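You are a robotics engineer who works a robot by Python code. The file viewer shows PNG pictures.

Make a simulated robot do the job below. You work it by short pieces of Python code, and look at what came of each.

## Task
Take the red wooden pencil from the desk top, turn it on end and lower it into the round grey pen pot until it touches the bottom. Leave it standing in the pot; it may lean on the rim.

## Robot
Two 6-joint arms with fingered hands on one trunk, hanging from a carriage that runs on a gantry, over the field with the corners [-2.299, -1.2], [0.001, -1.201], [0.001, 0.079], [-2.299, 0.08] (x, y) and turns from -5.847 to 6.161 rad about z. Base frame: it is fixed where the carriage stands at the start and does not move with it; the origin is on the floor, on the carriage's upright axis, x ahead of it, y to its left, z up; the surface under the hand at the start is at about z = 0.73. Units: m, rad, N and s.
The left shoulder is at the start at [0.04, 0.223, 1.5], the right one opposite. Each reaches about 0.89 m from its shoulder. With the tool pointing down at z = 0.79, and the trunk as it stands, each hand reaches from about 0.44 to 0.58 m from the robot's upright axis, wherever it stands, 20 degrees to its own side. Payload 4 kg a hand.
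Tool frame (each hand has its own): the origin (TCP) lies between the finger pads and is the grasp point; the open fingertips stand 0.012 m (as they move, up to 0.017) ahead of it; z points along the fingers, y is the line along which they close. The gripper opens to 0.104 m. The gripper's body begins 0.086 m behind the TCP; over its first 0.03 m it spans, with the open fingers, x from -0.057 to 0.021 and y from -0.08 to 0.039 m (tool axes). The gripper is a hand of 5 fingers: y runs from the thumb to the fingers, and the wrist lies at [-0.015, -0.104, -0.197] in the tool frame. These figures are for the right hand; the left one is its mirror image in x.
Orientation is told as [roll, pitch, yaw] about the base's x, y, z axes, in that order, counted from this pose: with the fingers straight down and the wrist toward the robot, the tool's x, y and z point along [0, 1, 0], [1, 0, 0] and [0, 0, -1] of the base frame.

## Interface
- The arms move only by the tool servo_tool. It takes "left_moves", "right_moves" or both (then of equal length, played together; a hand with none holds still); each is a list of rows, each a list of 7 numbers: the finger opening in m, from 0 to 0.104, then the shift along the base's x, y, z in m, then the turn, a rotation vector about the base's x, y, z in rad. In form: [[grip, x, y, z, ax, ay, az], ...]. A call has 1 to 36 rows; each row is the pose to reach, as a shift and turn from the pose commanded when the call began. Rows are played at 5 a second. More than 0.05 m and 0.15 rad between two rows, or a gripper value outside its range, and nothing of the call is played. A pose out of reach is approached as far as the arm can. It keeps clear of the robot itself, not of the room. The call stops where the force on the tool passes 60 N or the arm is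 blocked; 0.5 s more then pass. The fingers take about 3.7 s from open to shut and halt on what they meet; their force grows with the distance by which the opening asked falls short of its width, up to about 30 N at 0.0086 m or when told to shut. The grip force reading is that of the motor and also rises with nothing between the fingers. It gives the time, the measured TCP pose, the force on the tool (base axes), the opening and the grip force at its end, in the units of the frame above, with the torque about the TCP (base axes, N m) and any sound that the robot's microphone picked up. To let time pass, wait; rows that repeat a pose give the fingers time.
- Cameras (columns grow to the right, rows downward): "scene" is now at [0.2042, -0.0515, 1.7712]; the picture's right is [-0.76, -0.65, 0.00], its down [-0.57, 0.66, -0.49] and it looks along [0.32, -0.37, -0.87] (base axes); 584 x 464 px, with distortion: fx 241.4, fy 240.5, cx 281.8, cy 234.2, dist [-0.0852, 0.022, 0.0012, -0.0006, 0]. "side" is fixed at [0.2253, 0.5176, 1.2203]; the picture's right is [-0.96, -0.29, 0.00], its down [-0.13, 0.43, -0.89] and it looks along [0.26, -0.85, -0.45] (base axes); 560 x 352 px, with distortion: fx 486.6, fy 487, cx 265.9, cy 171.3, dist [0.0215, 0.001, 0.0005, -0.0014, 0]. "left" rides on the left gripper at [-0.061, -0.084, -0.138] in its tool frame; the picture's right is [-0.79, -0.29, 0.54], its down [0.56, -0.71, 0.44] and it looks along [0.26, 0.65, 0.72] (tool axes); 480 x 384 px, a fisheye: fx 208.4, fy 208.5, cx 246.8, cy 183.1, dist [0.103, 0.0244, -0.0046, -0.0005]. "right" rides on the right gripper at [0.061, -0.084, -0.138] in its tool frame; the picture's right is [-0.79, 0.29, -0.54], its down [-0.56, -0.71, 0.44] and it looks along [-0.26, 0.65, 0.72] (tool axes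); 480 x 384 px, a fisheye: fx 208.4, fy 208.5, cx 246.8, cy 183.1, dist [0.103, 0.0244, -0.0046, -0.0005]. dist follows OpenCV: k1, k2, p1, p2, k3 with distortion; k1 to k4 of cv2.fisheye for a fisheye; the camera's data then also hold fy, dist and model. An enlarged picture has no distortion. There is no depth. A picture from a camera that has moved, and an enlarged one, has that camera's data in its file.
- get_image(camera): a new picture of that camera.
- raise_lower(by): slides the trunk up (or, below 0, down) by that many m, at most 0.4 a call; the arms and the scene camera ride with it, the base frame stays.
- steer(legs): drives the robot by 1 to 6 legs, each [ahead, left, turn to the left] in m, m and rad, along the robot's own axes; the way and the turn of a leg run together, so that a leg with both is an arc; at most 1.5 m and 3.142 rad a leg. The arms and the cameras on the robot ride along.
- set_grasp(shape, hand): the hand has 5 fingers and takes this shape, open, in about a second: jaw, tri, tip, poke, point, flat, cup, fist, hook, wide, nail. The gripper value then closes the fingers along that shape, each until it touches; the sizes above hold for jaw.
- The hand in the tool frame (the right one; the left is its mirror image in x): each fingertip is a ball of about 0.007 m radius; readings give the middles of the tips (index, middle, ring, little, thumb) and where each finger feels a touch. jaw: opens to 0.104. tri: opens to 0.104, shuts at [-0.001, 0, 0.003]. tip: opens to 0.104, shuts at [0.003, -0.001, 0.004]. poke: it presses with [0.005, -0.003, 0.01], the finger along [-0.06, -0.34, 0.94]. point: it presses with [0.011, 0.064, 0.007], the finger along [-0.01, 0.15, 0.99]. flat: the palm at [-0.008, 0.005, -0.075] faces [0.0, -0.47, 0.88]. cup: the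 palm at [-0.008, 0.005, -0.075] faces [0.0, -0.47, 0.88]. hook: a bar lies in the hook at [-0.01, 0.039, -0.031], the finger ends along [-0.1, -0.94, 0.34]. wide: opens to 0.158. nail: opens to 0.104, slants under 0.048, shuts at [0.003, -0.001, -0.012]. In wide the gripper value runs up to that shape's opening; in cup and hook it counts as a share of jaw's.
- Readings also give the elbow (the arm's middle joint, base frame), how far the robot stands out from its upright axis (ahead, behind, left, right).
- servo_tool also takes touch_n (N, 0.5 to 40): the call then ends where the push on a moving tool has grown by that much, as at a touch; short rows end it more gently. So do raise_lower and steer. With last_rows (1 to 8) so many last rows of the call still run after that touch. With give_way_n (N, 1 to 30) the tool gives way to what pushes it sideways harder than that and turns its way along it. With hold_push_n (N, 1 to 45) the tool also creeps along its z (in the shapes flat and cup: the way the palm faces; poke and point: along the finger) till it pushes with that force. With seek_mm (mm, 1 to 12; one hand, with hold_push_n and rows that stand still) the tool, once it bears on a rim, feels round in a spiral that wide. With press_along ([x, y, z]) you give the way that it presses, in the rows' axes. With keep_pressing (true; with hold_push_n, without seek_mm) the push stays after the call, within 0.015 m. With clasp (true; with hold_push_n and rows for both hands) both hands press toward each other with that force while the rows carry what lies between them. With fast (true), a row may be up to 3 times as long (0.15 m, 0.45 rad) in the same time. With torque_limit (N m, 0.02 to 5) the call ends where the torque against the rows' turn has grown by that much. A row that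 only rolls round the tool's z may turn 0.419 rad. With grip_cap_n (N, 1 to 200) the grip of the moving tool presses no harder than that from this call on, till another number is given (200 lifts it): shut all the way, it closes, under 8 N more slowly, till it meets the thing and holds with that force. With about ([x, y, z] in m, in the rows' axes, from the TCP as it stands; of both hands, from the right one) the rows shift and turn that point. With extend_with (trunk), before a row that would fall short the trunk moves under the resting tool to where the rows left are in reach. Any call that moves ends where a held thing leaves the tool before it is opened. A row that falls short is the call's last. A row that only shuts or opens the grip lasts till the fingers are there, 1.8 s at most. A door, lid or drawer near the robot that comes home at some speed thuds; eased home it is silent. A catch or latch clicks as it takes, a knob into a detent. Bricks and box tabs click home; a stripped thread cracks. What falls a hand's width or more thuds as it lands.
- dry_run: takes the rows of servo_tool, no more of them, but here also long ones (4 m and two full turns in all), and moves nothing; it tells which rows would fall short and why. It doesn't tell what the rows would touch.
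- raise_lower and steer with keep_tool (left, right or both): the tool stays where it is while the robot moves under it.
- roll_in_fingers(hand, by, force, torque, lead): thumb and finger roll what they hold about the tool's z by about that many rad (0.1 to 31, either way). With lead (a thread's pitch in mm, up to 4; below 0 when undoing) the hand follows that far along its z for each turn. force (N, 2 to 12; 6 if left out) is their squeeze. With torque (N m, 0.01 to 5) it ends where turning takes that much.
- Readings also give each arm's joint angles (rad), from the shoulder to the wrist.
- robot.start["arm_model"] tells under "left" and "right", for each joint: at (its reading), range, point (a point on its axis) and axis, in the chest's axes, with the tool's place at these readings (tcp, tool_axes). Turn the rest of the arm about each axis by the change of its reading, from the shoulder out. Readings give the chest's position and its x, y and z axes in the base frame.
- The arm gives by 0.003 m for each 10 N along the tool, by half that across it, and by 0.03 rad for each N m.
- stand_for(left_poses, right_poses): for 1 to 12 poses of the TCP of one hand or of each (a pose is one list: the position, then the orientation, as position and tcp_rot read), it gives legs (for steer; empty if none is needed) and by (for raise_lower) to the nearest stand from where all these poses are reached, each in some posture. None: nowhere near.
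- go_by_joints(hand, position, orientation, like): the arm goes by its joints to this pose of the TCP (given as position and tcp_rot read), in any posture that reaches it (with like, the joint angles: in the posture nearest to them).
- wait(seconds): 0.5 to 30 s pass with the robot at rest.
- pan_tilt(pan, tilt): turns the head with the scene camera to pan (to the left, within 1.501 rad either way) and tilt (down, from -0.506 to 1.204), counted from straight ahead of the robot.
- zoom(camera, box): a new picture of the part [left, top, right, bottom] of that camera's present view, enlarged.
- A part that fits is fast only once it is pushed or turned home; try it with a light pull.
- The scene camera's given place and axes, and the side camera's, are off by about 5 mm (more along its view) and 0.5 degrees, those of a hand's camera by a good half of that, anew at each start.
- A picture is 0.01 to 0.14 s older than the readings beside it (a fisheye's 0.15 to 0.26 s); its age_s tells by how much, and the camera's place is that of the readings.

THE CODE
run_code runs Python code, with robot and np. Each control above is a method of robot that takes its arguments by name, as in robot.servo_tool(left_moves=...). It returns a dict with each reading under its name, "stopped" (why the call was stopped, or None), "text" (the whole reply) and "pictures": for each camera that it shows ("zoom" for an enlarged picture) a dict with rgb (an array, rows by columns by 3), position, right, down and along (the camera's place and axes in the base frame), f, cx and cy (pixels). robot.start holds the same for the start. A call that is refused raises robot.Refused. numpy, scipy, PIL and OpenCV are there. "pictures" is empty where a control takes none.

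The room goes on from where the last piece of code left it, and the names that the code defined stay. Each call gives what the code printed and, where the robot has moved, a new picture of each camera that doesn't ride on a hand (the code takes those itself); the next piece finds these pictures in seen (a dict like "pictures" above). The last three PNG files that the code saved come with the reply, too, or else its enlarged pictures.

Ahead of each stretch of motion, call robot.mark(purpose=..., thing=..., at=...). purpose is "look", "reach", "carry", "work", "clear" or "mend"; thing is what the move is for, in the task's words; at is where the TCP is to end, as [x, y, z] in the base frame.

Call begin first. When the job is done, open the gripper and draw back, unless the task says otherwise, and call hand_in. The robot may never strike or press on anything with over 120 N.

Request:
begin()

```text
The code runs in /workdir/runs/start0.
clock: 0.0
left_position: [0.6229, -0.0065, 0.9478]
left_tcp_rot: [0.002, -0.001, 0.001]
left_ft_force: [-0.1, -0.2, 0.6]
left_moment: [-0.02, -0.02, 0.05]
left_gripper_width: 0.1036
left_gripper_force: 0.1
left_shape: jaw
left_fingertips: [[-0.0113, 0.058, 0.0031], [0.0105, 0.0589, 0.0036], [0.0312, 0.0598, 0.0005], [0.055, 0.0554, -0.0188], [0.0007, -0.0592, 0.002]]
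left_joint angles: [0.541, -0.272, 0.0, 0.848, 2.751, 0.778, -2.883]
left_elbow: [0.2363, 0.132, 1.2325]
right_position: [0.3968, -0.4311, 0.9919]
right_tcp_rot: [0.0, 0.002, -0.001]
right_ft_force: [-0.3, 0.1, -0.5]
right_moment: [0.0, -0.04, 0.03]
right_gripper_width: 0.1035
right_gripper_force: 0.1
right_shape: jaw
right_fingertips: [[0.0108, 0.0585, 0.0032], [-0.0097, 0.0594, 0.0046], [-0.0311, 0.0589, 0.0005], [-0.054, 0.0553, -0.0182], [0.0005, -0.0595, 0.0025]]
right_joint angles: [-0.339, 0.632, 0.0, 1.89, 0.445, -0.864, 0.248]
right_elbow: [-0.0232, -0.4277, 1.23]
trunk travel left (down, up): [-0.673, 0.127]
robot x, y, heading: [0.0004, 0.002, 0.002]
stands out: [0.699, 0.094, 0.291, 0.499]
chest position: [-0.0, -0.0011, 1.5003]
chest axes: [[1.0, 0.0, 0.0], [0.0, 1.0, 0.0], [0.0, 0.0, 1.0]]
head pan, tilt: [-0.862, 1.054]
at 0 s; pictures: scene, side
```

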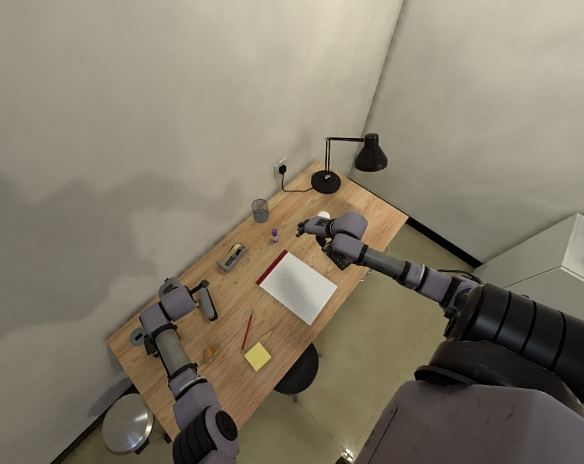

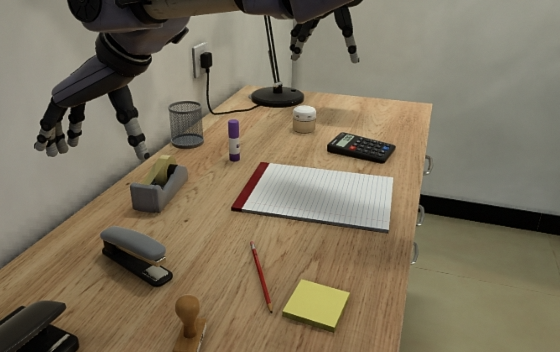

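```python
import json
from PIL import Image
S=robot.start
print(S.keys())
for k,v in S['pictures'].items():
    print(k,{a:(b if a!='rgb' else b.shape) for a,b in v.items()})
print(json.dumps(S['arm_model'],default=lambda o:np.asarray(o).tolist()))
z1=robot.zoom(camera='side',box=[215,225,315,325])
z2=robot.zoom(camera='scene',box=[215,295,285,365])
z3=robot.zoom(camera='side',box=[150,85,230,165])
for i,z in enumerate([z1,z2,z3]):
    p=z['pictures']['zoom']; print({a:(b if a!='rgb' else b.shape) for a,b in p.items()})
    Image.fromarray(p['rgb']).save(f'z{i}.png')
```

```text
dict_keys(['stopped', 'text', 'clock', 'left_position', 'left_tcp_rot', 'left_ft_force', 'left_moment', 'left_gripper_width', 'left_gripper_force', 'left_shape', 'left_fingertips', 'left_joint angles', 'left_elbow', 'right_position', 'right_tcp_rot', 'right_ft_force', 'right_moment', 'right_gripper_width', 'right_gripper_force', 'right_shape', 'right_fingertips', 'right_joint angles', 'right_elbow', 'trunk travel left (down, up)', 'robot x, y, heading', 'stands out', 'chest position', 'chest axes', 'head pan, tilt', 'pictures', 'arm_model'])
scene {'position': array([ 0.2042, -0.0515,  1.7712]), 'right': array([-0.7592, -0.6509,  0.    ]), 'down': array([-0.5661,  0.6603, -0.4934]), 'along': array([ 0.3212, -0.3746, -0.8698]), 'f': 241.4, 'cx': 281.8, 'cy': 234.2, 'fy': 240.5, 'dist': array([-0.0852,  0.022 ,  0.0012, -0.0006,  0.    ]), 'model': 'radial', 'age_s': 0.028, 'rgb': (464, 584, 3)}
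right {'position': array([ 0.3136, -0.3698,  1.1301]), 'right': array([ 0.2882, -0.7884,  0.5435]), 'down': array([-0.7066, -0.5582, -0.4349]), 'along': array([ 0.6463, -0.2587, -0.718 ]), 'f': 208.4, 'cx': 246.8, 'cy': 183.1, 'fy': 208.5, 'dist': array([ 0.103 ,  0.0244, -0.0046, -0.0005]), 'model': 'fisheye', 'age_s': 0.251, 'rgb': (384, 480, 3)}
left {'position': array([ 0.5389, -0.0666,  1.0817]), 'right': array([-0.2877, -0.7894, -0.5422]), 'down': array([-0.7074,  0.5568, -0.4353]), 'along': array([ 0.6456,  0.2583, -0.7186]), 'f': 208.4, 'cx': 246.8, 'cy': 183.1, 'fy': 208.5, 'dist': array([ 0.103 ,  0.0244, -0.0046, -0.0005]), 'model': 'fisheye', 'age_s': 0.22, 'rgb': (384, 480, 3)}
side {'position': array([0.2253, 0.5176, 1.2203]), 'right': array([-0.9558, -0.2941,  0.    ]), 'down': array([-0.1318,  0.4284, -0.8939]), 'along': array([ 0.2629, -0.8544, -0.4482]), 'f': 486.6, 'cx': 265.9, 'cy': 171.3, 'fy': 487.0, 'dist': array([ 0.0215,  0.001 ,  0.0005, -0.0014,  0.    ]), 'model': 'radial', 'age_s': 0.037, 'rgb': (352, 560, 3)}
{"left": {"at": [0.54175, -0.27227, 0.0, 0.84736, 2.75012, 0.77842, -2.88398], "range": [[-1.15192, 2.96706], [-0.40143, 2.56563], [0.0, 0.0], [0.03491, 2.51327], [-2.86234, 2.86234], [-2.00713, 2.00713], [-3.00197, 3.00197]], "point": [[0.04, 0.1524, 0.0], [0.04, 0.223, 0.0], [0.0913, 0.1952, -0.0852], [0.2368, 0.1305, -0.2684], [0.3269, 0.1068, -0.3132], [0.5182, 0.0089, -0.3564], [0.5513, 0.0089, -0.4003]], "axis": [[0.0, -1.0, 0.0], [0.8568, 0.0, 0.5156], [0.0, 0.0, 0.0], [-0.1386, -0.9632, 0.2304], [-0.971, 0.178, 0.1598], [0.2025, 0.9672, 0.1533], [-0.602, -0.0005, 0.7985]], "slides": [false, false, false, false, false, false, false], "tcp": [0.6227, -0.006, -0.5536], "tool_axes": [[-0.0009, 1.0, 0.0], [1.0, 0.0009, 0.0003], [0.0003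, 0.0, -1.0]]}, "right": {"at": [-0.33842, 0.63216, 0.0, 1.89089, 0.44454, -0.86307, 0.24749], "range": [[-1.15192, 2.96706], [-0.40143, 2.56563], [0.0, 0.0], [0.03491, 2.51327], [-2.86234, 2.86234], [-2.00713, 2.00713], [-3.00197, 3.00197]], "point": [[0.04, -0.1523, 0.0], [0.04, -0.223, 0.0], [0.0123, -0.284, -0.0785], [-0.0236, -0.4263, -0.2719], [0.0745, -0.4249, -0.3044], [0.2925, -0.4465, -0.3111], [0.3256, -0.4466, -0.355]], "axis": [[0.0, -1.0, 0.0], [-0.9433, 0.0, 0.332], [0.0, 0.0, 0.0], [0.1962, -0.8068, 0.5574], [0.9796, 0.1859, -0.0758], [0.1954, -0.9695, 0.1476], [0.6019, -0.0003, -0.7986]], "slides": [false, false, false, false, false, false, false], "tcp": [0.3969, -0.4316, -0.5083], "tool_axes": [[0.0002, 1.0, -0.0003], [1.0, -0.0002, 0.0001], [0.0001, -0.0003, -1.0]]}}
{'position': array([0.2253, 0.5176, 1.2203]), 'right': array([-0.9558, -0.2941,  0.    ]), 'down': array([-0.1318,  0.4284, -0.8939]), 'along': array([ 0.2629, -0.8544, -0.4482]), 'f': 1709.4, 'cx': 283.0, 'cy': -188.3, 'age_s': 0.037, 'rgb': (350, 560, 3)}
{'position': array([ 0.2042, -0.0515,  1.7712]), 'right': array([-0.7592, -0.6509,  0.    ]), 'down': array([-0.5661,  0.6603, -0.4934]), 'along': array([ 0.3212, -0.3746, -0.8698]), 'f': 1511.9, 'cx': 496.6, 'cy': -383.7, 'age_s': 0.028, 'rgb': (462, 584, 3)}
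{'position': array([0.2253, 0.5176, 1.2203]), 'right': array([-0.9558, -0.2941,  0.    ]), 'down': array([-0.1318,  0.4284, -0.8939]), 'along': array([ 0.2629, -0.8544, -0.4482]), 'f': 2132.3, 'cx': 611.8, 'cy': 377.4, 'age_s': 0.037, 'rgb': (350, 560, 3)}
at 0 s; pictures: z0.png, z1.png, z2.png
```

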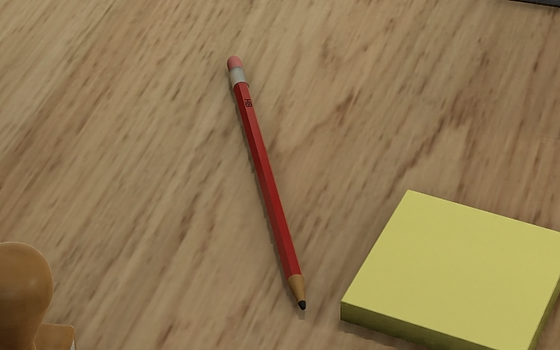

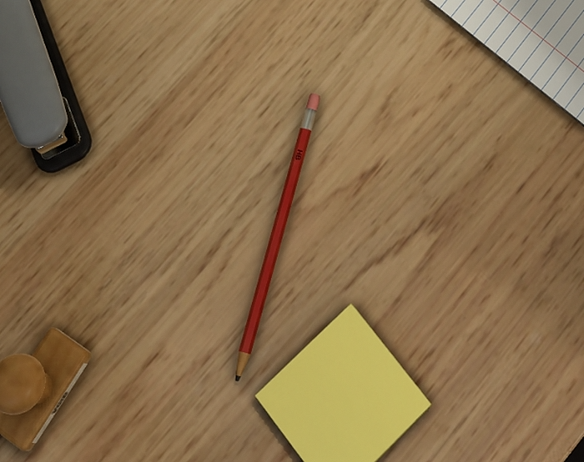

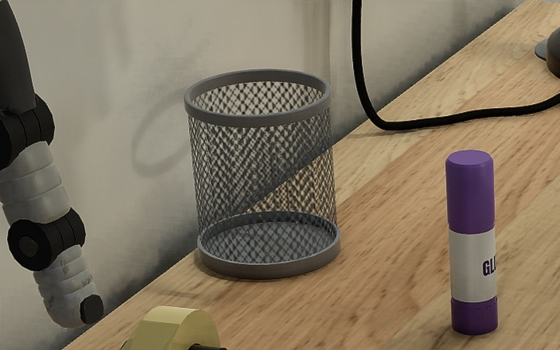

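```python
import cv2
def ray(p,u,v):
    if p.get('model')=='fisheye':
        K=np.array([[p['f'],0,p['cx']],[0,p['fy'],p['cy']],[0,0,1.]])
        x,y=cv2.fisheye.undistortPoints(np.array([[[u,v]]],float),K,np.array(p['dist'],float)).ravel()
    elif p.get('model')=='radial':
        K=np.array([[p['f'],0,p['cx']],[0,p['fy'],p['cy']],[0,0,1.]])
        x,y=cv2.undistortPoints(np.array([[[u,v]]],float),K,np.array(p['dist'],float)).ravel()
    else:
        x,y=(u-p['cx'])/p['f'],(v-p['cy'])/p['f']
    d=x*p['right']+y*p['down']+p['along']
    return np.array(p['position']),d/np.linalg.norm(d)
def onz(p,u,v,z):
    o,d=ray(p,u,v); return o+d*(z-o[2])/d[2]
def tri(*rs):
    A=np.zeros((3,3));b=np.zeros(3)
    for o,d in rs:
        M=np.eye(3)-np.outer(d,d);A+=M;b+=M@o
    x=np.linalg.solve(A,b)
    return x,[float(np.linalg.norm((np.eye(3)-np.outer(d,d))@(x-o))) for o,d in rs]
def proj(p,X):
    X=np.atleast_2d(X)-p['position']
    c=np.stack([X@p['right'],X@p['down'],X@p['along']],1)
    if p.get('model')=='fisheye':
        K=np.array([[p['f'],0,p['cx']],[0,p['fy'],p['cy']],[0,0,1.]])
        return cv2.fisheye.projectPoints(c[:,None,:],np.zeros(3),np.zeros(3),K,np.array(p['dist'],float))[0][:,0]
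    if p.get('model')=='radial':
        K=np.array([[p['f'],0,p['cx']],[0,p['fy'],p['cy']],[0,0,1.]])
        return cv2.projectPoints(c[:,None,:],np.zeros(3),np.zeros(3),K,np.array(p['dist'],float))[0][:,0]
    return np.stack([p['f']*c[:,0]/c[:,2]+p['cx'],p['f']*c[:,1]/c[:,2]+p['cy']],1)
np.set_printoptions(precision=4,suppress=True)
P1,P2,P3=[z['pictures']['zoom'] for z in (z1,z2,z3)]
print('eraser',tri(ray(P1,233,58),ray(P2,315,94)))
print('tip',tri(ray(P1,303.5,309),ray(P2,237,381)))
print('note corner',tri(ray(P1,409,190),ray(P2,351,304)),tri(ray(P1,341,302),ray(P2,255,396)))
for z in (.73,.734):
  print(onz(P1,233,58,z),onz(P2,315,94,z),onz(P1,303.5,309,z),onz(P2,237,381,z))
z4=robot.zoom(camera='scene',box=[235,185,295,245]);P4=z4['pictures']['zoom']
Image.fromarray(P4['rgb']).save('z0.png')
z5=robot.zoom(camera='scene',box=[120,160,360,400]);P5=z5['pictures']['zoom']
Image.fromarray(P5['rgb']).resize((1168,928),Image.LANCZOS).save('z1.png')
Image.fromarray(np.hstack([S['pictures']['left']['rgb'],S['pictures']['right']['rgb']])).save('z2.png')
```

```text
eraser (array([ 0.4463, -0.139 ,  0.7367]), [0.00650268350222419, 0.006502683502224196])
tip (array([0.3641, 0.0154, 0.7351]), [0.006981716542682059, 0.006981716542682044])
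note corner (array([ 0.3397, -0.0617,  0.741 ]), [0.006645117876094075, 0.006645117876094136]) (array([0.3492, 0.0135, 0.7411]), [0.007004499410729123, 0.007004499410729297])
[ 0.4563 -0.1487  0.73  ] [ 0.4413 -0.1406  0.73  ] [0.3728 0.01   0.73  ] [0.3579 0.0147 0.73  ]
[ 0.4544 -0.1432  0.734 ] [ 0.4403 -0.1403  0.734 ] [0.3716 0.0141 0.734 ] [0.3573 0.0144 0.734 ]
at 0 s; pictures: z0.png, z1.png, z2.png
```

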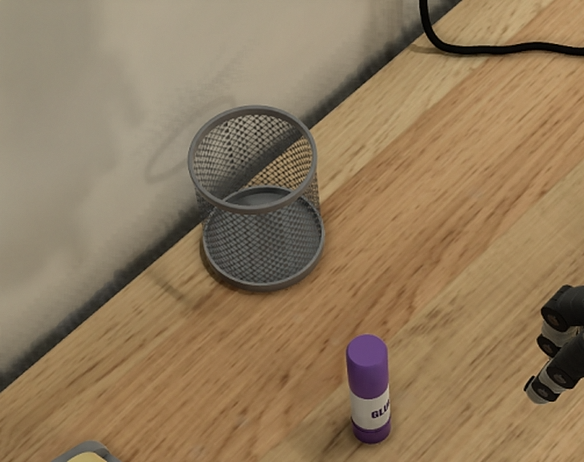

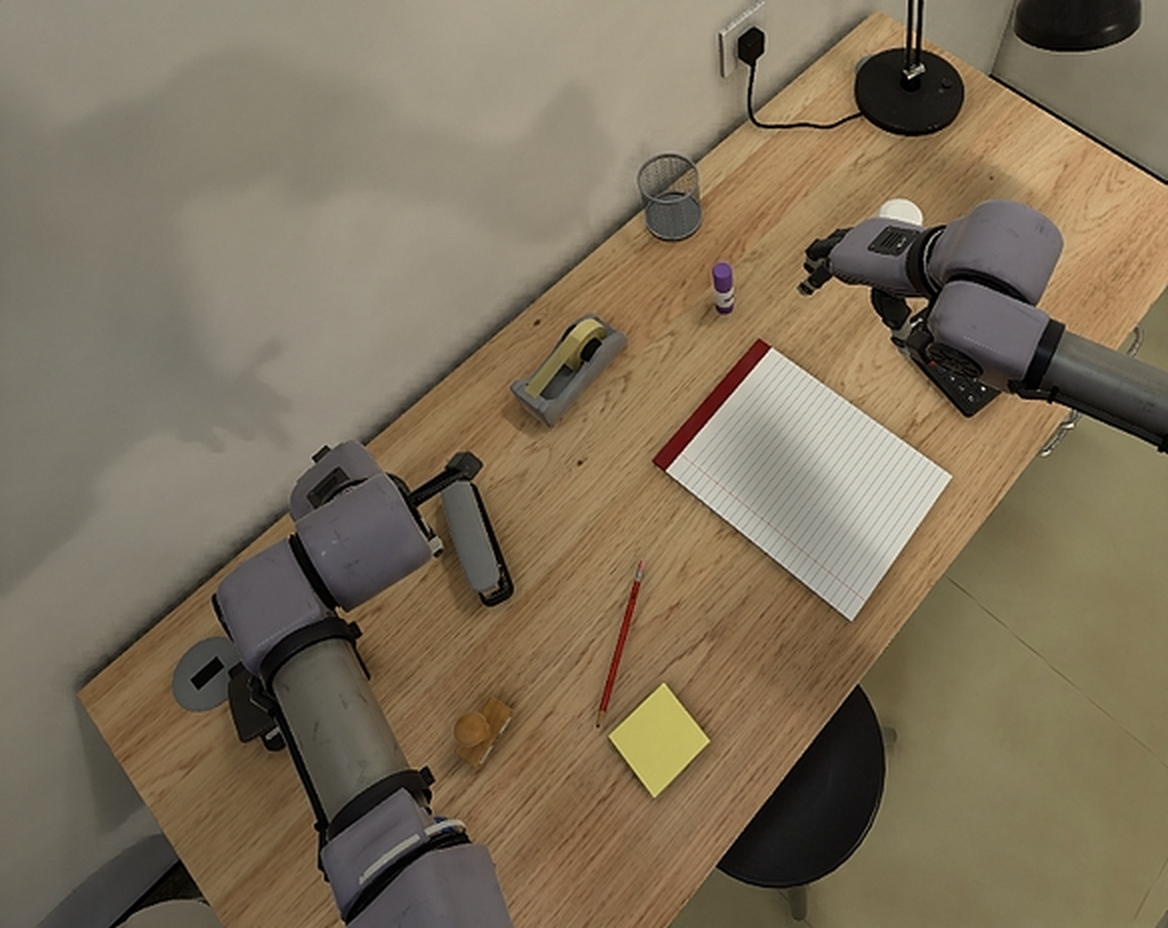

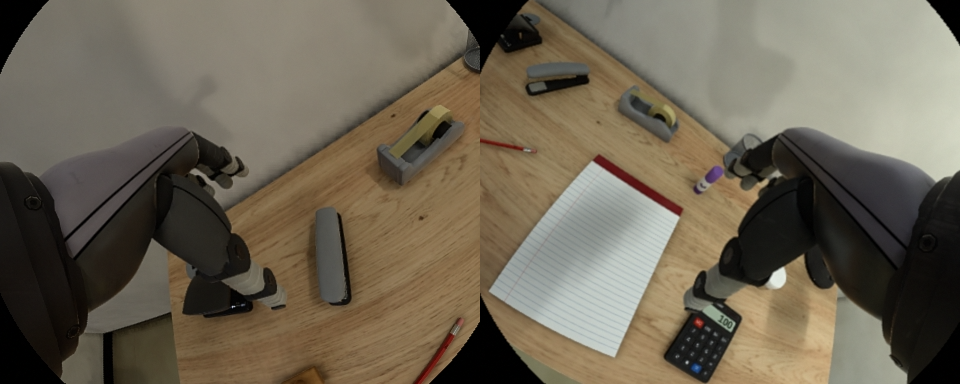

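```python
print('rim',tri(ray(P3,257,93),ray(P4,252.5,157)))
print('base',tri(ray(P3,268,243),ray(P4,263.5,238)))
r,_=tri(ray(P3,257,93),ray(P4,252.5,157))
print(np.linalg.norm(onz(P3,184,98,r[2])-onz(P3,331,89,r[2])),np.linalg.norm(onz(P4,188,160,r[2])-onz(P4,318,156,r[2])))
print('glue top',tri(ray(P3,470,158),ray(P4,367,350)))
for n,(u,v) in dict(back1=(78,690),back2=(550,290),back3=(878,12),front1=(680,920),front2=(1100,370),stapler1=(495,603),stapler2=(450,490),tape1=(548,425),tape2=(625,340),stamp=(490,730),pad1=(655,462),pad2=(762,340),pad3=(950,478),pad4=(852,618),lamp=(910,95)).items():
    print(n,onz(P5,u/2,v/2,0.73))
PL=S['pictures']['left'];PR=S['pictures']['right']
print(onz(PL,460,319,.734),onz(PR,536-480,151,.734))
print(tri(ray(PL,460,319),ray(PR,56,151),ray(P1,233,58),ray(P2,315,94)))
zz=robot.zoom(camera='left',box=[390,295,479,383]);PLz=zz['pictures']['zoom'];Image.fromarray(PLz['rgb']).save('z0.png')
zz=robot.zoom(camera='right',box=[0,110,90,190]);PRz=zz['pictures']['zoom'];Image.fromarray(PRz['rgb']).save('z1.png')
for p in (PLz,PRz): print({a:(b if a!='rgb' else b.shape) for a,b in p.items()})
```

```text
rim (array([ 0.7442, -0.5107,  0.827 ]), [0.004849432143023831, 0.0048494321430238635])
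base (array([ 0.744 , -0.5103,  0.7363]), [0.005268525383308859, 0.005268525383309034])
0.08154002796527605 0.08221103792485286
glue top (array([ 0.5954, -0.4519,  0.8265]), [0.00487438736744766, 0.004874387367447534])
back1 [0.809  0.3577 0.73  ]
back2 [ 0.7855 -0.3151  0.73  ]
back3 [ 0.7605 -1.032   0.73  ]
front1 [0.1765 0.0821 0.73  ]
front2 [ 0.1574 -0.6975  0.73  ]
stapler1 [0.5343 0.0041 0.73  ]
stapler2 [ 0.6741 -0.047   0.73  ]
tape1 [ 0.6451 -0.1806  0.73  ]
tape2 [ 0.6549 -0.3277  0.73  ]
stamp [0.441  0.0929 0.73  ]
pad1 [ 0.5103 -0.2333  0.73  ]
pad2 [ 0.5176 -0.4454  0.73  ]
pad3 [ 0.2244 -0.452   0.73  ]
pad4 [ 0.2174 -0.2465  0.73  ]
lamp [ 0.6153 -0.9189  0.73  ]
[ 0.4547 -0.1377  0.734 ] [ 0.4575 -0.1352  0.734 ]
(array([ 0.451 , -0.1386,  0.7361]), [0.00418083334726063, 0.005436605574740884, 0.0022211609895160574, 0.011001321701794112])
{'position': array([ 0.5389, -0.0666,  1.0817]), 'right': array([-0.2877, -0.7894, -0.5422]), 'down': array([-0.7074,  0.5568, -0.4353]), 'along': array([ 0.6456,  0.2583, -0.7186]), 'f': 320.4, 'cx': -207.2, 'cy': -207.2, 'age_s': 0.22, 'rgb': (480, 480, 3)}
{'position': array([ 0.3136, -0.3698,  1.1301]), 'right': array([ 0.2882, -0.7884,  0.5435]), 'down': array([-0.7066, -0.5582, -0.4349]), 'along': array([ 0.6463, -0.2587, -0.718 ]), 'f': 517.9, 'cx': 926.3, 'cy': 364.4, 'age_s': 0.251, 'rgb': (480, 480, 3)}
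at 0 s; pictures: z0.png, z1.png
```

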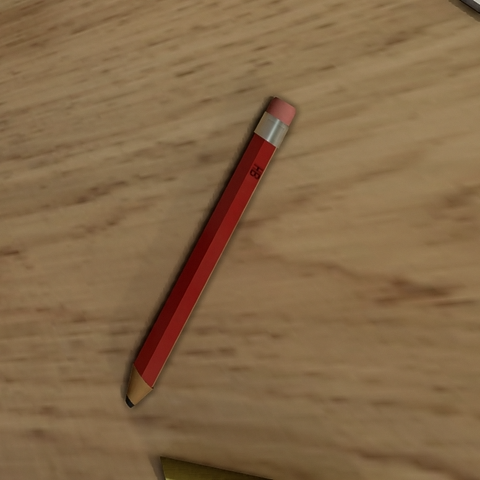

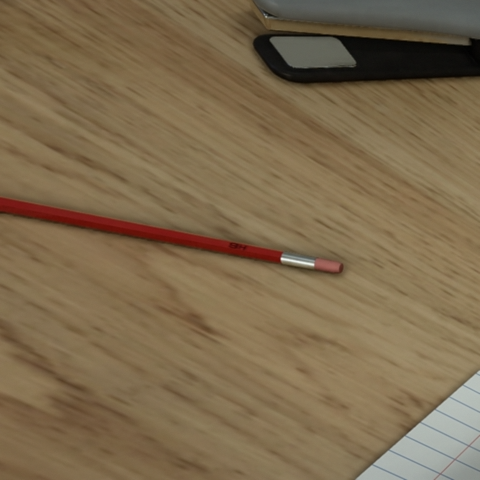

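```python
print('eraser',tri(ray(PLz,283,102),ray(PRz,341,267)), onz(PLz,283,102,.734),onz(PRz,341,267,.734))
print('ferrule',tri(ray(PLz,265,139),ray(PRz,281,258)), tri(ray(PLz,265,139),ray(PRz,281,258),ray(P1,239.5,84)))
print('tip',onz(PLz,129,407,.734),tri(ray(PLz,129,407),ray(P1,303.5,309)))
print(proj(PL,[0.744,-0.51,0.78]),proj(PR,[0.744,-0.51,0.78]))
zz=robot.zoom(camera='left',box=[440,15,479,75]);PLp=zz['pictures']['zoom'];Image.fromarray(PLp['rgb']).save('z0.png')
zz=robot.zoom(camera='right',box=[230,115,310,195]);PRp=zz['pictures']['zoom'];Image.fromarray(PRp['rgb']).save('z1.png')
zz=robot.zoom(camera='side',box=[0,0,280,176]);Image.fromarray(zz['pictures']['zoom']['rgb']).resize((1120,704)).save('z2.png')
```

```text
eraser (array([ 0.4557, -0.1386,  0.7381]), [0.00010752037556954591, 0.00010752037556953736]) [ 0.4546 -0.1394  0.734 ] [ 0.4572 -0.1363  0.734 ]
ferrule (array([ 0.4442, -0.1186,  0.7377]), [0.0009418857231699328, 0.0009418857231700247]) (array([ 0.4438, -0.1187,  0.7376]), [0.0012454997868318013, 0.0008063169640551416, 0.0008600689145712867])
tip [0.373  0.0149 0.734 ] (array([0.3722, 0.0146, 0.7339]), [0.0007742635257113206, 0.000774263525711296])
[[489.298   43.9964]] [[263.0295 156.1198]]
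at 0 s; pictures: z0.png, z1.png, z2.png
```

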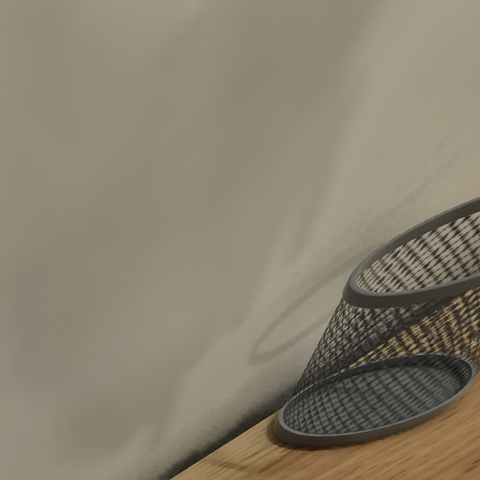

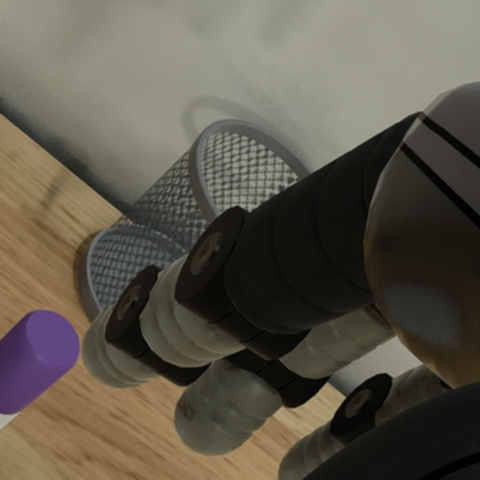

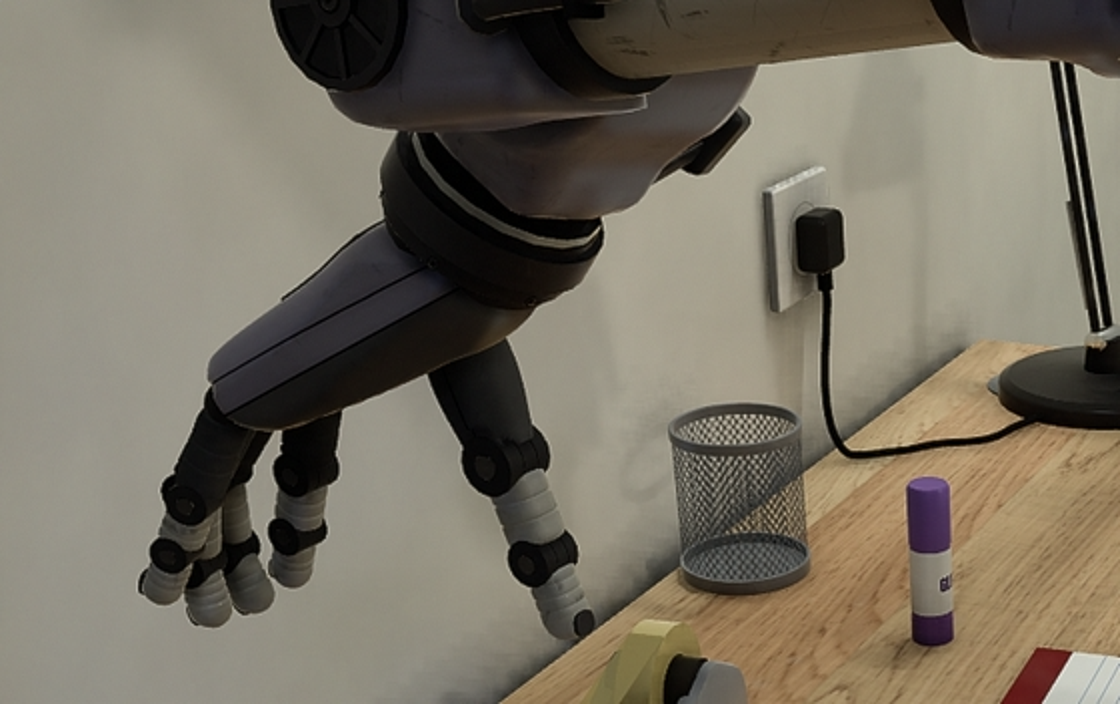

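```python
def zoom(cam,box,name=None,scale=1):
    p=robot.zoom(camera=cam,box=[int(round(b)) for b in box])['pictures']['zoom']
    if name:
        im=Image.fromarray(p['rgb'])
        if scale!=1: im=im.resize((im.width*scale,im.height*scale),Image.LANCZOS)
        im.save(name)
    return p
Q1=zoom('side',[165,30,245,80],'z0.png')
Q2=zoom('scene',[255,148,310,192],'z1.png')
Q3=zoom('side',[250,0,400,90],'z2.png',2)
```

```text
at 0 s; pictures: z0.png, z1.png, z2.png
```

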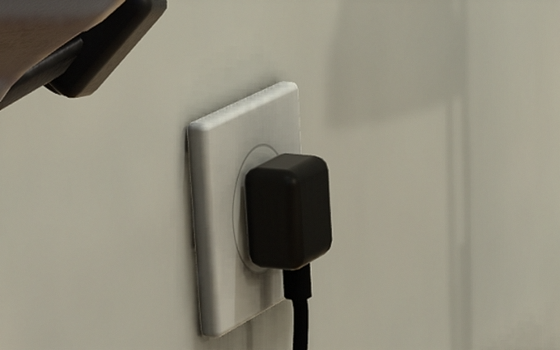

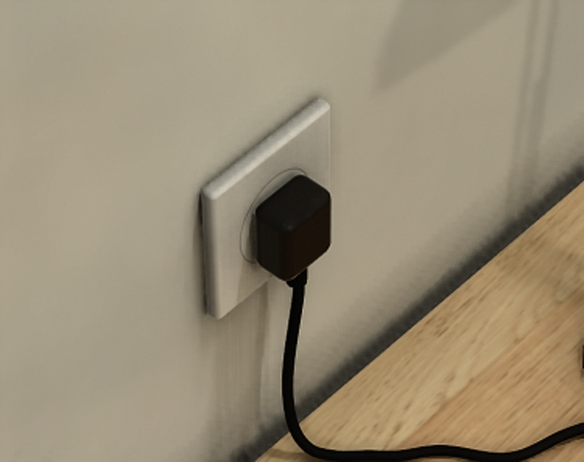

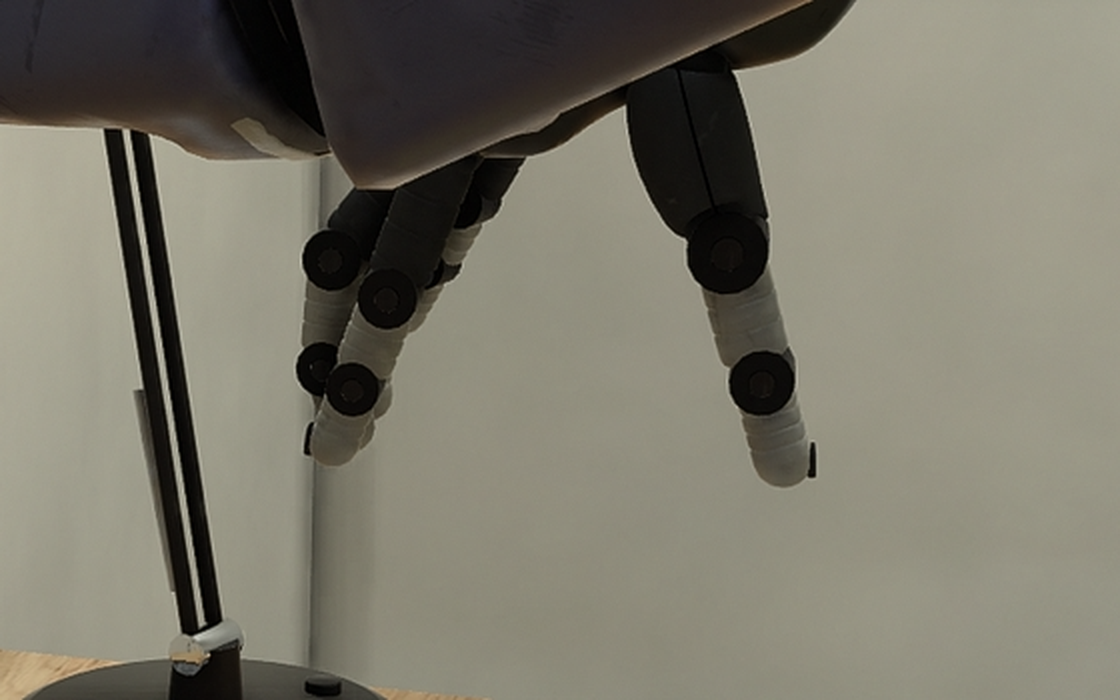

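```python
from scipy.spatial.transform import Rotation as Rot
from scipy.optimize import least_squares
R0=np.array([[0,1,0],[1,0,0],[0,0,-1.]]).T
def Rof(rpy): return Rot.from_euler('xyz',rpy).as_matrix()@R0
def rpyof(R): return Rot.from_matrix(R@R0.T).as_euler('xyz')
def tips(r,h): return np.array(r[h+'_position'])+np.array(r[h+'_fingertips'])@Rof(r[h+'_tcp_rot']).T
Q4=zoom('side',[0,0,280,176])
def adj(p,c):
    q=dict(p);Rr=Rot.from_rotvec(c[3:]).as_matrix()
    q['position']=p['position']+c[:3]
    for k in('right','down','along'): q[k]=Rr@p[k]
    return q
PS=S['pictures']['side']
obs={ # name: [(cam, pic, u, v, sigma px)]
'eraser':[(0,P1,233,59,2),(1,P2,315,94,1.5),(2,PLz,283,103,3),(3,PRz,341,267,2)],
'tip':[(0,P1,303.5,309,1.5),(1,P2,237,381,1.5),(2,PLz,129,407,2)],
'ferr':[(0,P1,239.5,85,2),(1,P2,306.5,129,1.5),(2,PLz,265,140,3),(3,PRz,281,258,2)],
'n1':[(0,P1,409,190,1.5),(1,P2,351,304,1.5)],
'n2':[(0,P1,341,302,1.5),(1,P2,255,396,1.5)],
'rim':[(0,P3,257,93,2),(1,P4,252.5,157,2)],
'base':[(0,P3,268,240,3),(1,P4,263.5,237,3)],
'glue':[(0,P3,470,158,2),(1,P4,367,350,2),(3,PRp,52,341,3)],
's1':[(0,Q1,187,123,3),(1,Q2,201,187,3)],
's2':[(0,Q1,201,334,3),(1,Q2,207,312,3)],
's3':[(0,Q1,297,84,3),(1,Q2,329,104,3)],
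'pad1':[(0,PS,232,208,1),(1,P5,327,231,1),(3,PR,117.5,155,1)],
'pad2':[(0,PS,260.5,162,1),(1,P5,381,169.5,1),(3,PR,203,210,1)],
'pad3':[(0,PS,393,176.5,1),(1,P5,475.5,238,1),(3,PR,134,355,1)],
'pad4':[(0,PS,389,229,1),(1,P5,426,309,1),(3,PR,10,290,1)],
}
fixed=[(0,Q3,781/2,458/2,tips(S,'right')[4],3),(0,Q3,337/2,440/2,tips(S,'right')[0],3),(0,Q4,567/2,616/2,tips(S,'left')[4],2),(0,Q4,291/2,567/2,tips(S,'left')[3],2)]
names=list(obs)
X0=np.array([tri(*[ray(o[1],o[2],o[3]) for o in obs[n]])[0] for n in names])
def res(x):
    C=x[:24].reshape(4,6);X=x[24:].reshape(-1,3);r=[]
    for i,n in enumerate(names):
        for c,p,u,v,s in obs[n]: r+=list((proj(adj(p,C[c]),X[i])[0]-[u,v])/s)
    for c,p,u,v,Xf,s in fixed: r+=list((proj(adj(p,C[c]),Xf)[0]-[u,v])/s)
    for c,k in enumerate([1,1,.6,.6]): r+=list(C[c,:3]/(.005*k))+list(C[c,3:]/(.007*k))
    return np.array(r)
sol=least_squares(res,np.r_[np.zeros(24),X0.ravel()],x_scale=0.01)
C=sol.x[:24].reshape(4,6);XX=dict(zip(names,sol.x[24:].reshape(-1,3)))
print(C,sol.cost);[print(k,v) for k,v in XX.items()]
print(sol.fun[-32:-24])
for n,(u,v) in dict(back1=(78,690),back2=(550,290),back3=(878,12)).items(): print(n,onz(adj(P5,C[1]),u/2,v/2,0.73))
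AM=S['arm_model']
def fk(h,q,pts=False):
    m=AM[h];R=np.eye(3);t=np.zeros(3);P=[]
    for i in range(7):
        p=np.array(m['point'][i]);a=np.array(m['axis'][i]);P.append(R@p+t)
        Ri=Rot.from_rotvec(a*(q[i]-m['at'][i])).as_matrix()
        t=t+R@(p-Ri@p);R=R@Ri
    out=(R@np.array(m['tcp'])+t,R@np.array(m['tool_axes']).T)
    return out+(np.array(P),) if pts else out
idx=[0,1,3,4,5,6]
def ik(h,p,R,q0,chest=(0,0,1.5),hd=0):
    Rc=Rot.from_euler('z',hd).as_matrix();pc=Rc.T@(np.array(p)-chest);Rr=Rc.T@R
    rg=np.array(AM[h]['range'])[idx]
    def f(x):
        q=np.zeros(7);q[idx]=x;a,b=fk(h,q)
        return np.r_[a-pc,0.3*Rot.from_matrix(b@Rr.T).as_rotvec()]
    s=least_squares(f,np.clip(np.array(q0)[idx],rg[:,0]+1e-4,rg[:,1]-1e-4),bounds=(rg[:,0],rg[:,1]))
    q=np.zeros(7);q[idx]=s.x;return q,np.linalg.norm(s.fun)
```

```text
[[-0.0064  0.0368  0.0224  0.0139 -0.0025  0.0016]
 [-0.001   0.0059  0.0153  0.0049 -0.0141 -0.0003]
 [ 0.0065  0.0073 -0.0022  0.0051 -0.0051 -0.0021]
 [ 0.001  -0.0004  0.0018 -0.0035 -0.0009  0.0036]] 238.7880158996052
eraser [ 0.4611 -0.1313  0.7237]
tip [0.3761 0.0275 0.7199]
ferr [ 0.4495 -0.1102  0.7242]
n1 [ 0.3499 -0.0517  0.7274]
n2 [0.3604 0.0257 0.7264]
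rim [ 0.7691 -0.515   0.8187]
base [ 0.7705 -0.515   0.7249]
glue [ 0.6145 -0.4558  0.8169]
s1 [ 0.8209 -0.6864  0.9266]
s2 [ 0.8217 -0.6862  0.8406]
s3 [ 0.8104 -0.7706  0.9247]
pad1 [ 0.5344 -0.2264  0.725 ]
pad2 [ 0.5425 -0.4456  0.7231]
pad3 [ 0.2374 -0.4502  0.7286]
pad4 [ 0.2305 -0.2371  0.7276]
[  0.4092   0.4667   2.1159   0.5899  10.8354  -3.0155 -14.3249   1.6116]
back1 [0.8384 0.379  0.73  ]
back2 [ 0.812  -0.3098  0.73  ]
back3 [ 0.7841 -1.0385  0.73  ]
at 0 s; pictures: 015_zoom.png
```

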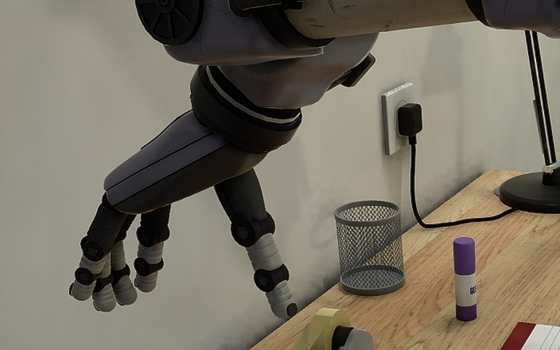

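```python
print(proj(Q4,tips(S,'left'))*2); print(proj(Q3,tips(S,'right'))*2)
fixed=fixed[:3]
sol=least_squares(res,np.r_[np.zeros(24),X0.ravel()],x_scale=0.01)
C=sol.x[:24].reshape(4,6);XX=dict(zip(names,sol.x[24:].reshape(-1,3)))
print(C,sol.cost);[print(k,v) for k,v in XX.items()]
print(np.round(sol.fun,1))
```

```text
[[287.1997 561.7149]
 [246.0453 585.9267]
 [202.7368 600.6018]
 [153.6841 576.7764]
 [558.3706 612.0401]]
[[329.5264 443.9472]
 [344.7711 431.5169]
 [365.7434 399.1305]
 [399.8004 314.403 ]
 [781.1265 463.4431]]
[[ 0.0009  0.0013  0.0027  0.0036 -0.0013 -0.0004]
 [ 0.0039 -0.0004 -0.0004  0.0037 -0.0111 -0.0066]
 [ 0.0004  0.0009  0.001   0.0007  0.     -0.0006]
 [-0.0005 -0.0008  0.0011 -0.0019  0.0002  0.0015]] 8.453274195505289
eraser [ 0.4552 -0.1384  0.7356]
tip [0.3731 0.0166 0.7345]
ferr [ 0.444  -0.1178  0.7362]
n1 [ 0.3481 -0.06    0.7409]
n2 [0.358  0.0151 0.7409]
rim [ 0.7536 -0.5148  0.8252]
base [ 0.7537 -0.514   0.7358]
glue [ 0.6034 -0.4545  0.8247]
s1 [ 0.8047 -0.683   0.9294]
s2 [ 0.8044 -0.6819  0.847 ]
s3 [ 0.7942 -0.7647  0.9283]
pad1 [ 0.5256 -0.2312  0.7369]
pad2 [ 0.5331 -0.4437  0.7353]
pad3 [ 0.2384 -0.4472  0.7412]
pad4 [ 0.2323 -0.2405  0.7398]
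[-0.2 -0.2 -0.1  0.1  0.1 -0.5 -0.4  0.5 -0.1  0.   0.3 -0.1 -0.3  0.1
  0.8  0.1 -0.7  0.3  0.1  0.3  0.7 -0.4 -0.2 -0.   0.3  0.2 -0.1 -0.
  0.1  0.1  0.   0.  -0.  -0.   0.   0.  -0.1 -0.  -0.1  0.2  0.5 -0.1
 -0.1 -0.4 -0.2 -0.1  0.3  0.1 -0.1 -0.   0.1  0.1 -0.3 -0.1  0.3  0.2
  0.3  0.2 -0.2 -0.7 -0.3 -0.   1.3  0.5 -0.9 -0.6  0.2 -0.4  0.2  0.1
 -0.3 -0.4 -0.1  0.1 -0.5  0.  -0.6 -0.1 -0.2  0.8  0.8  0.2 -0.4  0.1
 -0.6 -0.7  0.2  0.3  0.5  0.5 -0.2 -0.1  0.8 -0.1 -0.1  0.5 -1.6 -0.9
  0.1  0.3  0.3  0.2  0.  -0.1 -0.2 -0.3  0.4 -0.4  0.   0.4]
at 0 s; pictures: none, as the robot has not moved
```

```python
tipP=np.array([0.3731,0.0166,0.735]);erP=np.array([0.4555,-0.139,0.735]);pot=np.array([0.754,-0.5145,0.735])
u=(tipP-erP);L=np.linalg.norm(u);u/=L;yaw=np.arctan2(-u[0],u[1]);print(L,np.degrees(yaw))
qs=np.array(S['right_joint angles'])
def path_ik(h,poses,q,chest,hd=0,n=8):
    mx=0
    for (p0,Ra),(p1,Rb) in zip(poses[:-1],poses[1:]):
        rv=Rot.from_matrix(Rb@Ra.T).as_rotvec()
        for s in np.linspace(0,1,n+1)[1:]:
            q,e=ik(h,p0+(p1-p0)*s,Rot.from_rotvec(rv*s).as_matrix()@Ra,q,chest,hd);mx=max(mx,e)
    return q,mx
p_s=np.array(S['right_position']);R_s=Rof(S['right_tcp_rot'])
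for var,g,sg in(('A',tipP-u*.035,1),('B',erP+u*.04,-1)):
  for dz in(0,-.1,-.2,-.3):
    ch=np.array([0,0,1.5+dz])
    qg,e=path_ik('right',[(p_s+[0,0,dz],R_s),(g+[0,0,-.008],Rof([0,0,yaw]))],qs,ch)
    print(var,dz,'grasp',np.round(qg,2),round(e,4))
    for dy in(0,-.3):
      for yw in ((-90,-60,-30) if sg>0 else (0,30,60)):
        Rp=Rof([sg*np.radians(75),0,np.radians(yw)]);pp=pot+[0,0,.22]
        ch=np.array([0,dy,1.5+dz])
        q,e=path_ik('right',[(g+[0,dy,.15],Rof([0,0,yaw])),(pp,Rp),(pp-[0,0,.09],Rp)],qg,ch,n=5)
        print('    dy',dy,'yaw',yw,np.round(q,2),round(e,4))
```

```text
0.17607134917413456 27.90403798255348
A 0 grasp [ 0.2  -0.33  0.    0.42 -0.33 -0.05 -0.19] 0.0007
    dy 0 yaw -90 [0.65 0.24 0.   0.39 1.48 0.38 0.29] 0.1358
    dy 0 yaw -60 [ 0.6   0.39  0.    0.49  1.9  -0.12 -0.24] 0.151
    dy 0 yaw -30 [ 0.65  0.47  0.    0.38  1.92 -0.56 -0.46] 0.1932
    dy -0.3 yaw -90 [ 0.48 -0.12  0.    0.55 -1.47 -0.59  3.  ] 0.1714
    dy -0.3 yaw -60 [ 0.61  0.14  0.    0.31  2.86 -0.28 -1.36] 0.1127
    dy -0.3 yaw -30 [ 0.65  0.15  0.    0.39  1.99 -0.43 -0.68] 0.121
A -0.1 grasp [-0.09 -0.4   0.    1.24  0.   -0.6  -0.64] 0.0184
    dy 0 yaw -90 [ 0.56  0.27  0.    0.51 -1.23 -0.36  3.  ] 0.1195
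    dy 0 yaw -60 [ 0.69  0.45  0.    0.42  2.17 -0.24 -0.5 ] 0.0885
    dy 0 yaw -30 [ 0.73  0.52  0.    0.38  1.88 -0.65 -0.38] 0.1382
    dy -0.3 yaw -90 [ 0.5  -0.14  0.    0.64 -1.51 -0.66  3.  ] 0.1128
    dy -0.3 yaw -60 [ 0.69 -0.08  0.    0.35  0.66  0.35  0.76] 0.0352
    dy -0.3 yaw -30 [ 0.73  0.17  0.    0.39  1.96 -0.49 -0.61] 0.0579
A -0.2 grasp [-0.15 -0.4   0.    1.64  0.11 -0.98 -0.71] 0.0575
    dy 0 yaw -90 [ 0.59  0.28  0.    0.6  -1.24 -0.38  3.  ] 0.0636
    dy 0 yaw -60 [ 0.78  0.48  0.    0.4   2.09 -0.29 -0.41] 0.0317
    dy 0 yaw -30 [ 0.83  0.56  0.    0.38  1.81 -0.74 -0.28] 0.0905
    dy -0.3 yaw -90 [ 0.53 -0.17  0.    0.73 -1.56 -0.72  3.  ] 0.0588
    dy -0.3 yaw -60 [ 0.47 -0.    0.    0.8  -1.57 -0.14  3.  ] 0.0414
    dy -0.3 yaw -30 [ 0.83  0.19  0.    0.39  1.86 -0.56 -0.48] 0.0295
A -0.3 grasp [-0.12 -0.4   0.    1.94  0.14 -1.33 -0.67] 0.0877
    dy 0 yaw -90 [ 0.63  0.3   0.    0.68 -1.25 -0.41  3.  ] 0.0275
    dy 0 yaw -60 [ 0.68  0.45  0.    0.81  1.07 -0.25  0.67] 0.0127
    dy 0 yaw -30 [ 0.95  0.6   0.    0.38  1.71 -0.84 -0.16] 0.0513
    dy -0.3 yaw -90 [ 0.58 -0.2   0.    0.8  -1.6  -0.78  3.  ] 0.0727
    dy -0.3 yaw -60 [ 0.47 -0.07  0.    1.01 -1.02 -0.21  2.4 ] 0.0577
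    dy -0.3 yaw -30 [ 0.58  0.14  0.    1.14  1.   -0.57  0.51] 0.045
B 0 grasp [ 0.29 -0.18  0.    0.52  0.47 -0.26 -0.91] 0.0
    dy 0 yaw 0 [ 0.73  0.22  0.    0.03 -2.12 -0.57  1.25] 0.1654
    dy 0 yaw 30 [ 0.67  0.32  0.    0.18 -2.86 -0.36  1.79] 0.1363
    dy 0 yaw 60 [ 0.61  0.38  0.    0.53  1.78 -0.38 -3.  ] 0.138
    dy -0.3 yaw 0 [ 0.72 -0.16  0.    0.03 -1.98 -0.84  1.04] 0.1685
    dy -0.3 yaw 30 [ 0.68 -0.04  0.    0.07 -2.58 -0.57  1.37] 0.1175
    dy -0.3 yaw 60 [ 0.66 -0.11  0.    0.16 -0.08  0.44 -1.43] 0.0942
B -0.1 grasp [-0.   -0.25  0.    1.26  0.12 -0.7  -0.63] 0.0
    dy 0 yaw 0 [ 0.81  0.21  0.    0.03 -2.01 -0.6   1.09] 0.1074
    dy 0 yaw 30 [ 0.75  0.34  0.    0.19 -2.86 -0.33  1.75] 0.0725
    dy 0 yaw 60 [ 0.68  0.42  0.    0.54  1.8  -0.44 -3.  ] 0.0755
    dy -0.3 yaw 0 [ 0.81 -0.19  0.    0.03 -1.9  -0.93  0.91] 0.1146
    dy -0.3 yaw 30 [ 0.77 -0.07  0.    0.05 -2.45 -0.61  1.21] 0.0554
    dy -0.3 yaw 60 [ 0.59 -0.02  0.    0.72  1.55 -0.12 -3.  ] 0.0283
B -0.2 grasp [-0.08 -0.34  0.    1.66  0.02 -1.02 -0.62] 0.0
    dy 0 yaw 0 [ 0.92  0.2   0.    0.03 -1.88 -0.64  0.9 ] 0.0572
    dy 0 yaw 30 [ 0.82  0.36  0.    0.24 -2.86 -0.24  1.72] 0.0159
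    dy 0 yaw 60 [ 0.77  0.46  0.    0.52  1.81 -0.51 -3.  ] 0.0189
    dy -0.3 yaw 0 [ 0.91 -0.23  0.    0.03 -1.81 -1.02  0.76] 0.0685
    dy -0.3 yaw 30 [ 0.87 -0.12  0.    0.03 -2.28 -0.65  1.01] 0.0301
    dy -0.3 yaw 60 [ 0.52 -0.12  0.    0.96  0.4  -0.14 -1.93] 0.0189
B -0.3 grasp [-0.05 -0.4   0.    1.94 -0.02 -1.34 -0.62] 0.0115
    dy 0 yaw 0 [ 1.04  0.18  0.    0.03 -1.73 -0.69  0.68] 0.0166
    dy 0 yaw 30 [ 0.69  0.3   0.    0.63 -1.41 -0.13  0.26] 0.0
    dy 0 yaw 60 [ 0.65  0.48  0.    0.98  1.28 -0.51 -2.34] 0.0
    dy -0.3 yaw 0 [ 1.04 -0.27  0.    0.03 -1.7  -1.1   0.61] 0.0557
    dy -0.3 yaw 30 [ 0.63 -0.21  0.    0.77 -1.6  -0.53  0.12] 0.0436
    dy -0.3 yaw 60 [ 0.49 -0.16  0.    1.27  0.09 -0.41 -1.64] 0.0328
at 0 s; pictures: none, as the robot has not moved
```

```python
g=erP+u*.041
def Rins(yw,xdir):
    x=np.array(xdir,float);x/=np.linalg.norm(x)
    y=np.array([np.cos(yw),np.sin(yw),0]);y-=x*(x@y);y/=np.linalg.norm(y)
    return np.c_[x,y,np.cross(x,y)]
xd=np.array([-0.012,0.032,-0.13]);xd/=np.linalg.norm(xd)
pt=pot+[0,0.02,0.001]
Rg=Rof([0,0,yaw])
ql=np.array(S['left_joint angles'])
for dz in(-.2,-.22,-.24,-.26,-.28):
    ch=np.array([0,0,1.5+dz])
    ql2,e=ik('left',S['left_position'],Rof(S['left_tcp_rot']),ql,ch);print(dz,'left',np.round(ql2,2),round(e,4))
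    qg,e=path_ik('right',[(p_s+[0,0,dz],R_s),(g+[0,0,-.008],Rg)],qs,ch)
    print('  grasp',np.round(qg,2),round(e,4))
    q,e=ik('right',g+[0,0,.05],Rg,qg,ch);print('  lift',np.round(q,2),round(e,4))
    for yw in(55,65,75):
        Rp=Rins(np.radians(yw),xd);pe=pt-xd*.135+Rp[:,2]*0.008
        q1,e1=path_ik('right',[(g+[0,0,.05],Rg),(pe+[0,0,.12],Rp)],q,ch)
        q2,e2=path_ik('right',[(pe+[0,0,.12],Rp),(pe-[0,0,.01],Rp)],q1,ch,n=3)
        print('    ',yw,np.round(q1,2),round(e1,4),np.round(q2,2),round(e2,4))
```

```text
-0.2 left [ 0.58 -0.39  0.    1.38  2.72  1.35 -3.  ] 0.0242
  grasp [-0.08 -0.34  0.    1.66  0.01 -1.02 -0.62] 0.0
  lift [-0.08 -0.4   0.    1.83 -0.03 -1.2  -0.63] 0.0016
     55 [ 0.72  0.47  0.    0.87  1.48 -0.36 -2.46] 0.0 [ 0.73  0.45  0.    0.58  1.95 -0.38 -3.  ] 0.0484
     65 [ 0.9   0.54  0.    0.48  1.96 -0.68 -3.  ] 0.0009 [ 0.73  0.49  0.    0.57  1.97 -0.56 -3.  ] 0.0643
     75 [ 0.91  0.58  0.    0.46  1.98 -0.85 -3.  ] 0.0233 [ 0.73  0.53  0.    0.56  1.99 -0.73 -3.  ] 0.0841
-0.22 left [ 0.61 -0.39  0.    1.4   2.72  1.4  -3.  ] 0.0272
  grasp [-0.08 -0.36  0.    1.72 -0.   -1.08 -0.62] 0.0
  lift [-0.07 -0.4   0.    1.88 -0.03 -1.27 -0.63] 0.0069
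     55 [ 0.7   0.47  0.    0.95  1.3  -0.37 -2.27] 0.0 [ 0.75  0.46  0.    0.58  1.95 -0.39 -3.  ] 0.0375
     65 [ 0.82  0.55  0.    0.7   1.83 -0.61 -2.79] 0.0 [ 0.75  0.5   0.    0.57  1.98 -0.58 -3.  ] 0.0538
     75 [ 0.96  0.58  0.    0.43  1.96 -0.88 -3.  ] 0.0155 [ 0.75  0.54  0.    0.55  1.99 -0.75 -3.  ] 0.0739
-0.24 left [ 0.64 -0.39  0.    1.42  2.72  1.45 -3.  ] 0.0298
  grasp [-0.08 -0.39  0.    1.78 -0.02 -1.14 -0.63] 0.0
  lift [-0.05 -0.4   0.    1.93 -0.02 -1.33 -0.63] 0.0118
     55 [ 0.69  0.47  0.    1.02  1.17 -0.38 -2.12] 0.0 [ 0.77  0.47  0.    0.58  1.95 -0.4  -3.  ] 0.0269
     65 [ 0.78  0.56  0.    0.83  1.72 -0.58 -2.63] 0.0 [ 0.77  0.51  0.    0.56  1.98 -0.59 -3.  ] 0.0435
     75 [ 1.01  0.59  0.    0.38  1.94 -0.9  -3.  ] 0.0084 [ 0.77  0.55  0.    0.54  1.99 -0.76 -3.  ] 0.064
-0.26 left [ 0.68 -0.4   0.    1.43  2.72  1.5  -3.  ] 0.0321
  grasp [-0.08 -0.4   0.    1.84 -0.03 -1.2  -0.63] 0.0021
  lift [-0.03 -0.4   0.    1.98 -0.02 -1.4  -0.62] 0.0164
     55 [ 0.69  0.47  0.    1.07  1.06 -0.4  -2.  ] 0.0 [ 0.79  0.47  0.    0.57  1.95 -0.42 -3.  ] 0.0165
     65 [ 0.76  0.56  0.    0.92  1.62 -0.57 -2.49] 0.0 [ 0.79  0.52  0.    0.55  1.98 -0.61 -3.  ] 0.0334
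     75 [ 1.05  0.6   0.    0.37  1.91 -0.92 -2.98] 0.002 [ 0.8   0.55  0.    0.53  1.99 -0.78 -3.  ] 0.0543
-0.28 left [ 0.71 -0.4   0.    1.44  2.73  1.55 -3.  ] 0.0338
  grasp [-0.06 -0.4   0.    1.89 -0.03 -1.27 -0.63] 0.0074
  lift [-0.01 -0.4   0.    2.02 -0.01 -1.47 -0.61] 0.0206
     55 [ 0.7   0.47  0.    1.11  0.98 -0.43 -1.91] 0.0 [ 0.81  0.48  0.    0.56  1.95 -0.43 -3.  ] 0.0064
     65 [ 0.75  0.57  0.    0.99  1.52 -0.57 -2.37] 0.0 [ 0.82  0.53  0.    0.54  1.98 -0.62 -3.  ] 0.0237
     75 [ 0.94  0.61  0.    0.61  1.86 -0.86 -2.8 ] 0.0 [ 0.83  0.56  0.    0.52  1.99 -0.8  -3.  ] 0.045
at 0 s; pictures: none, as the robot has not moved
```

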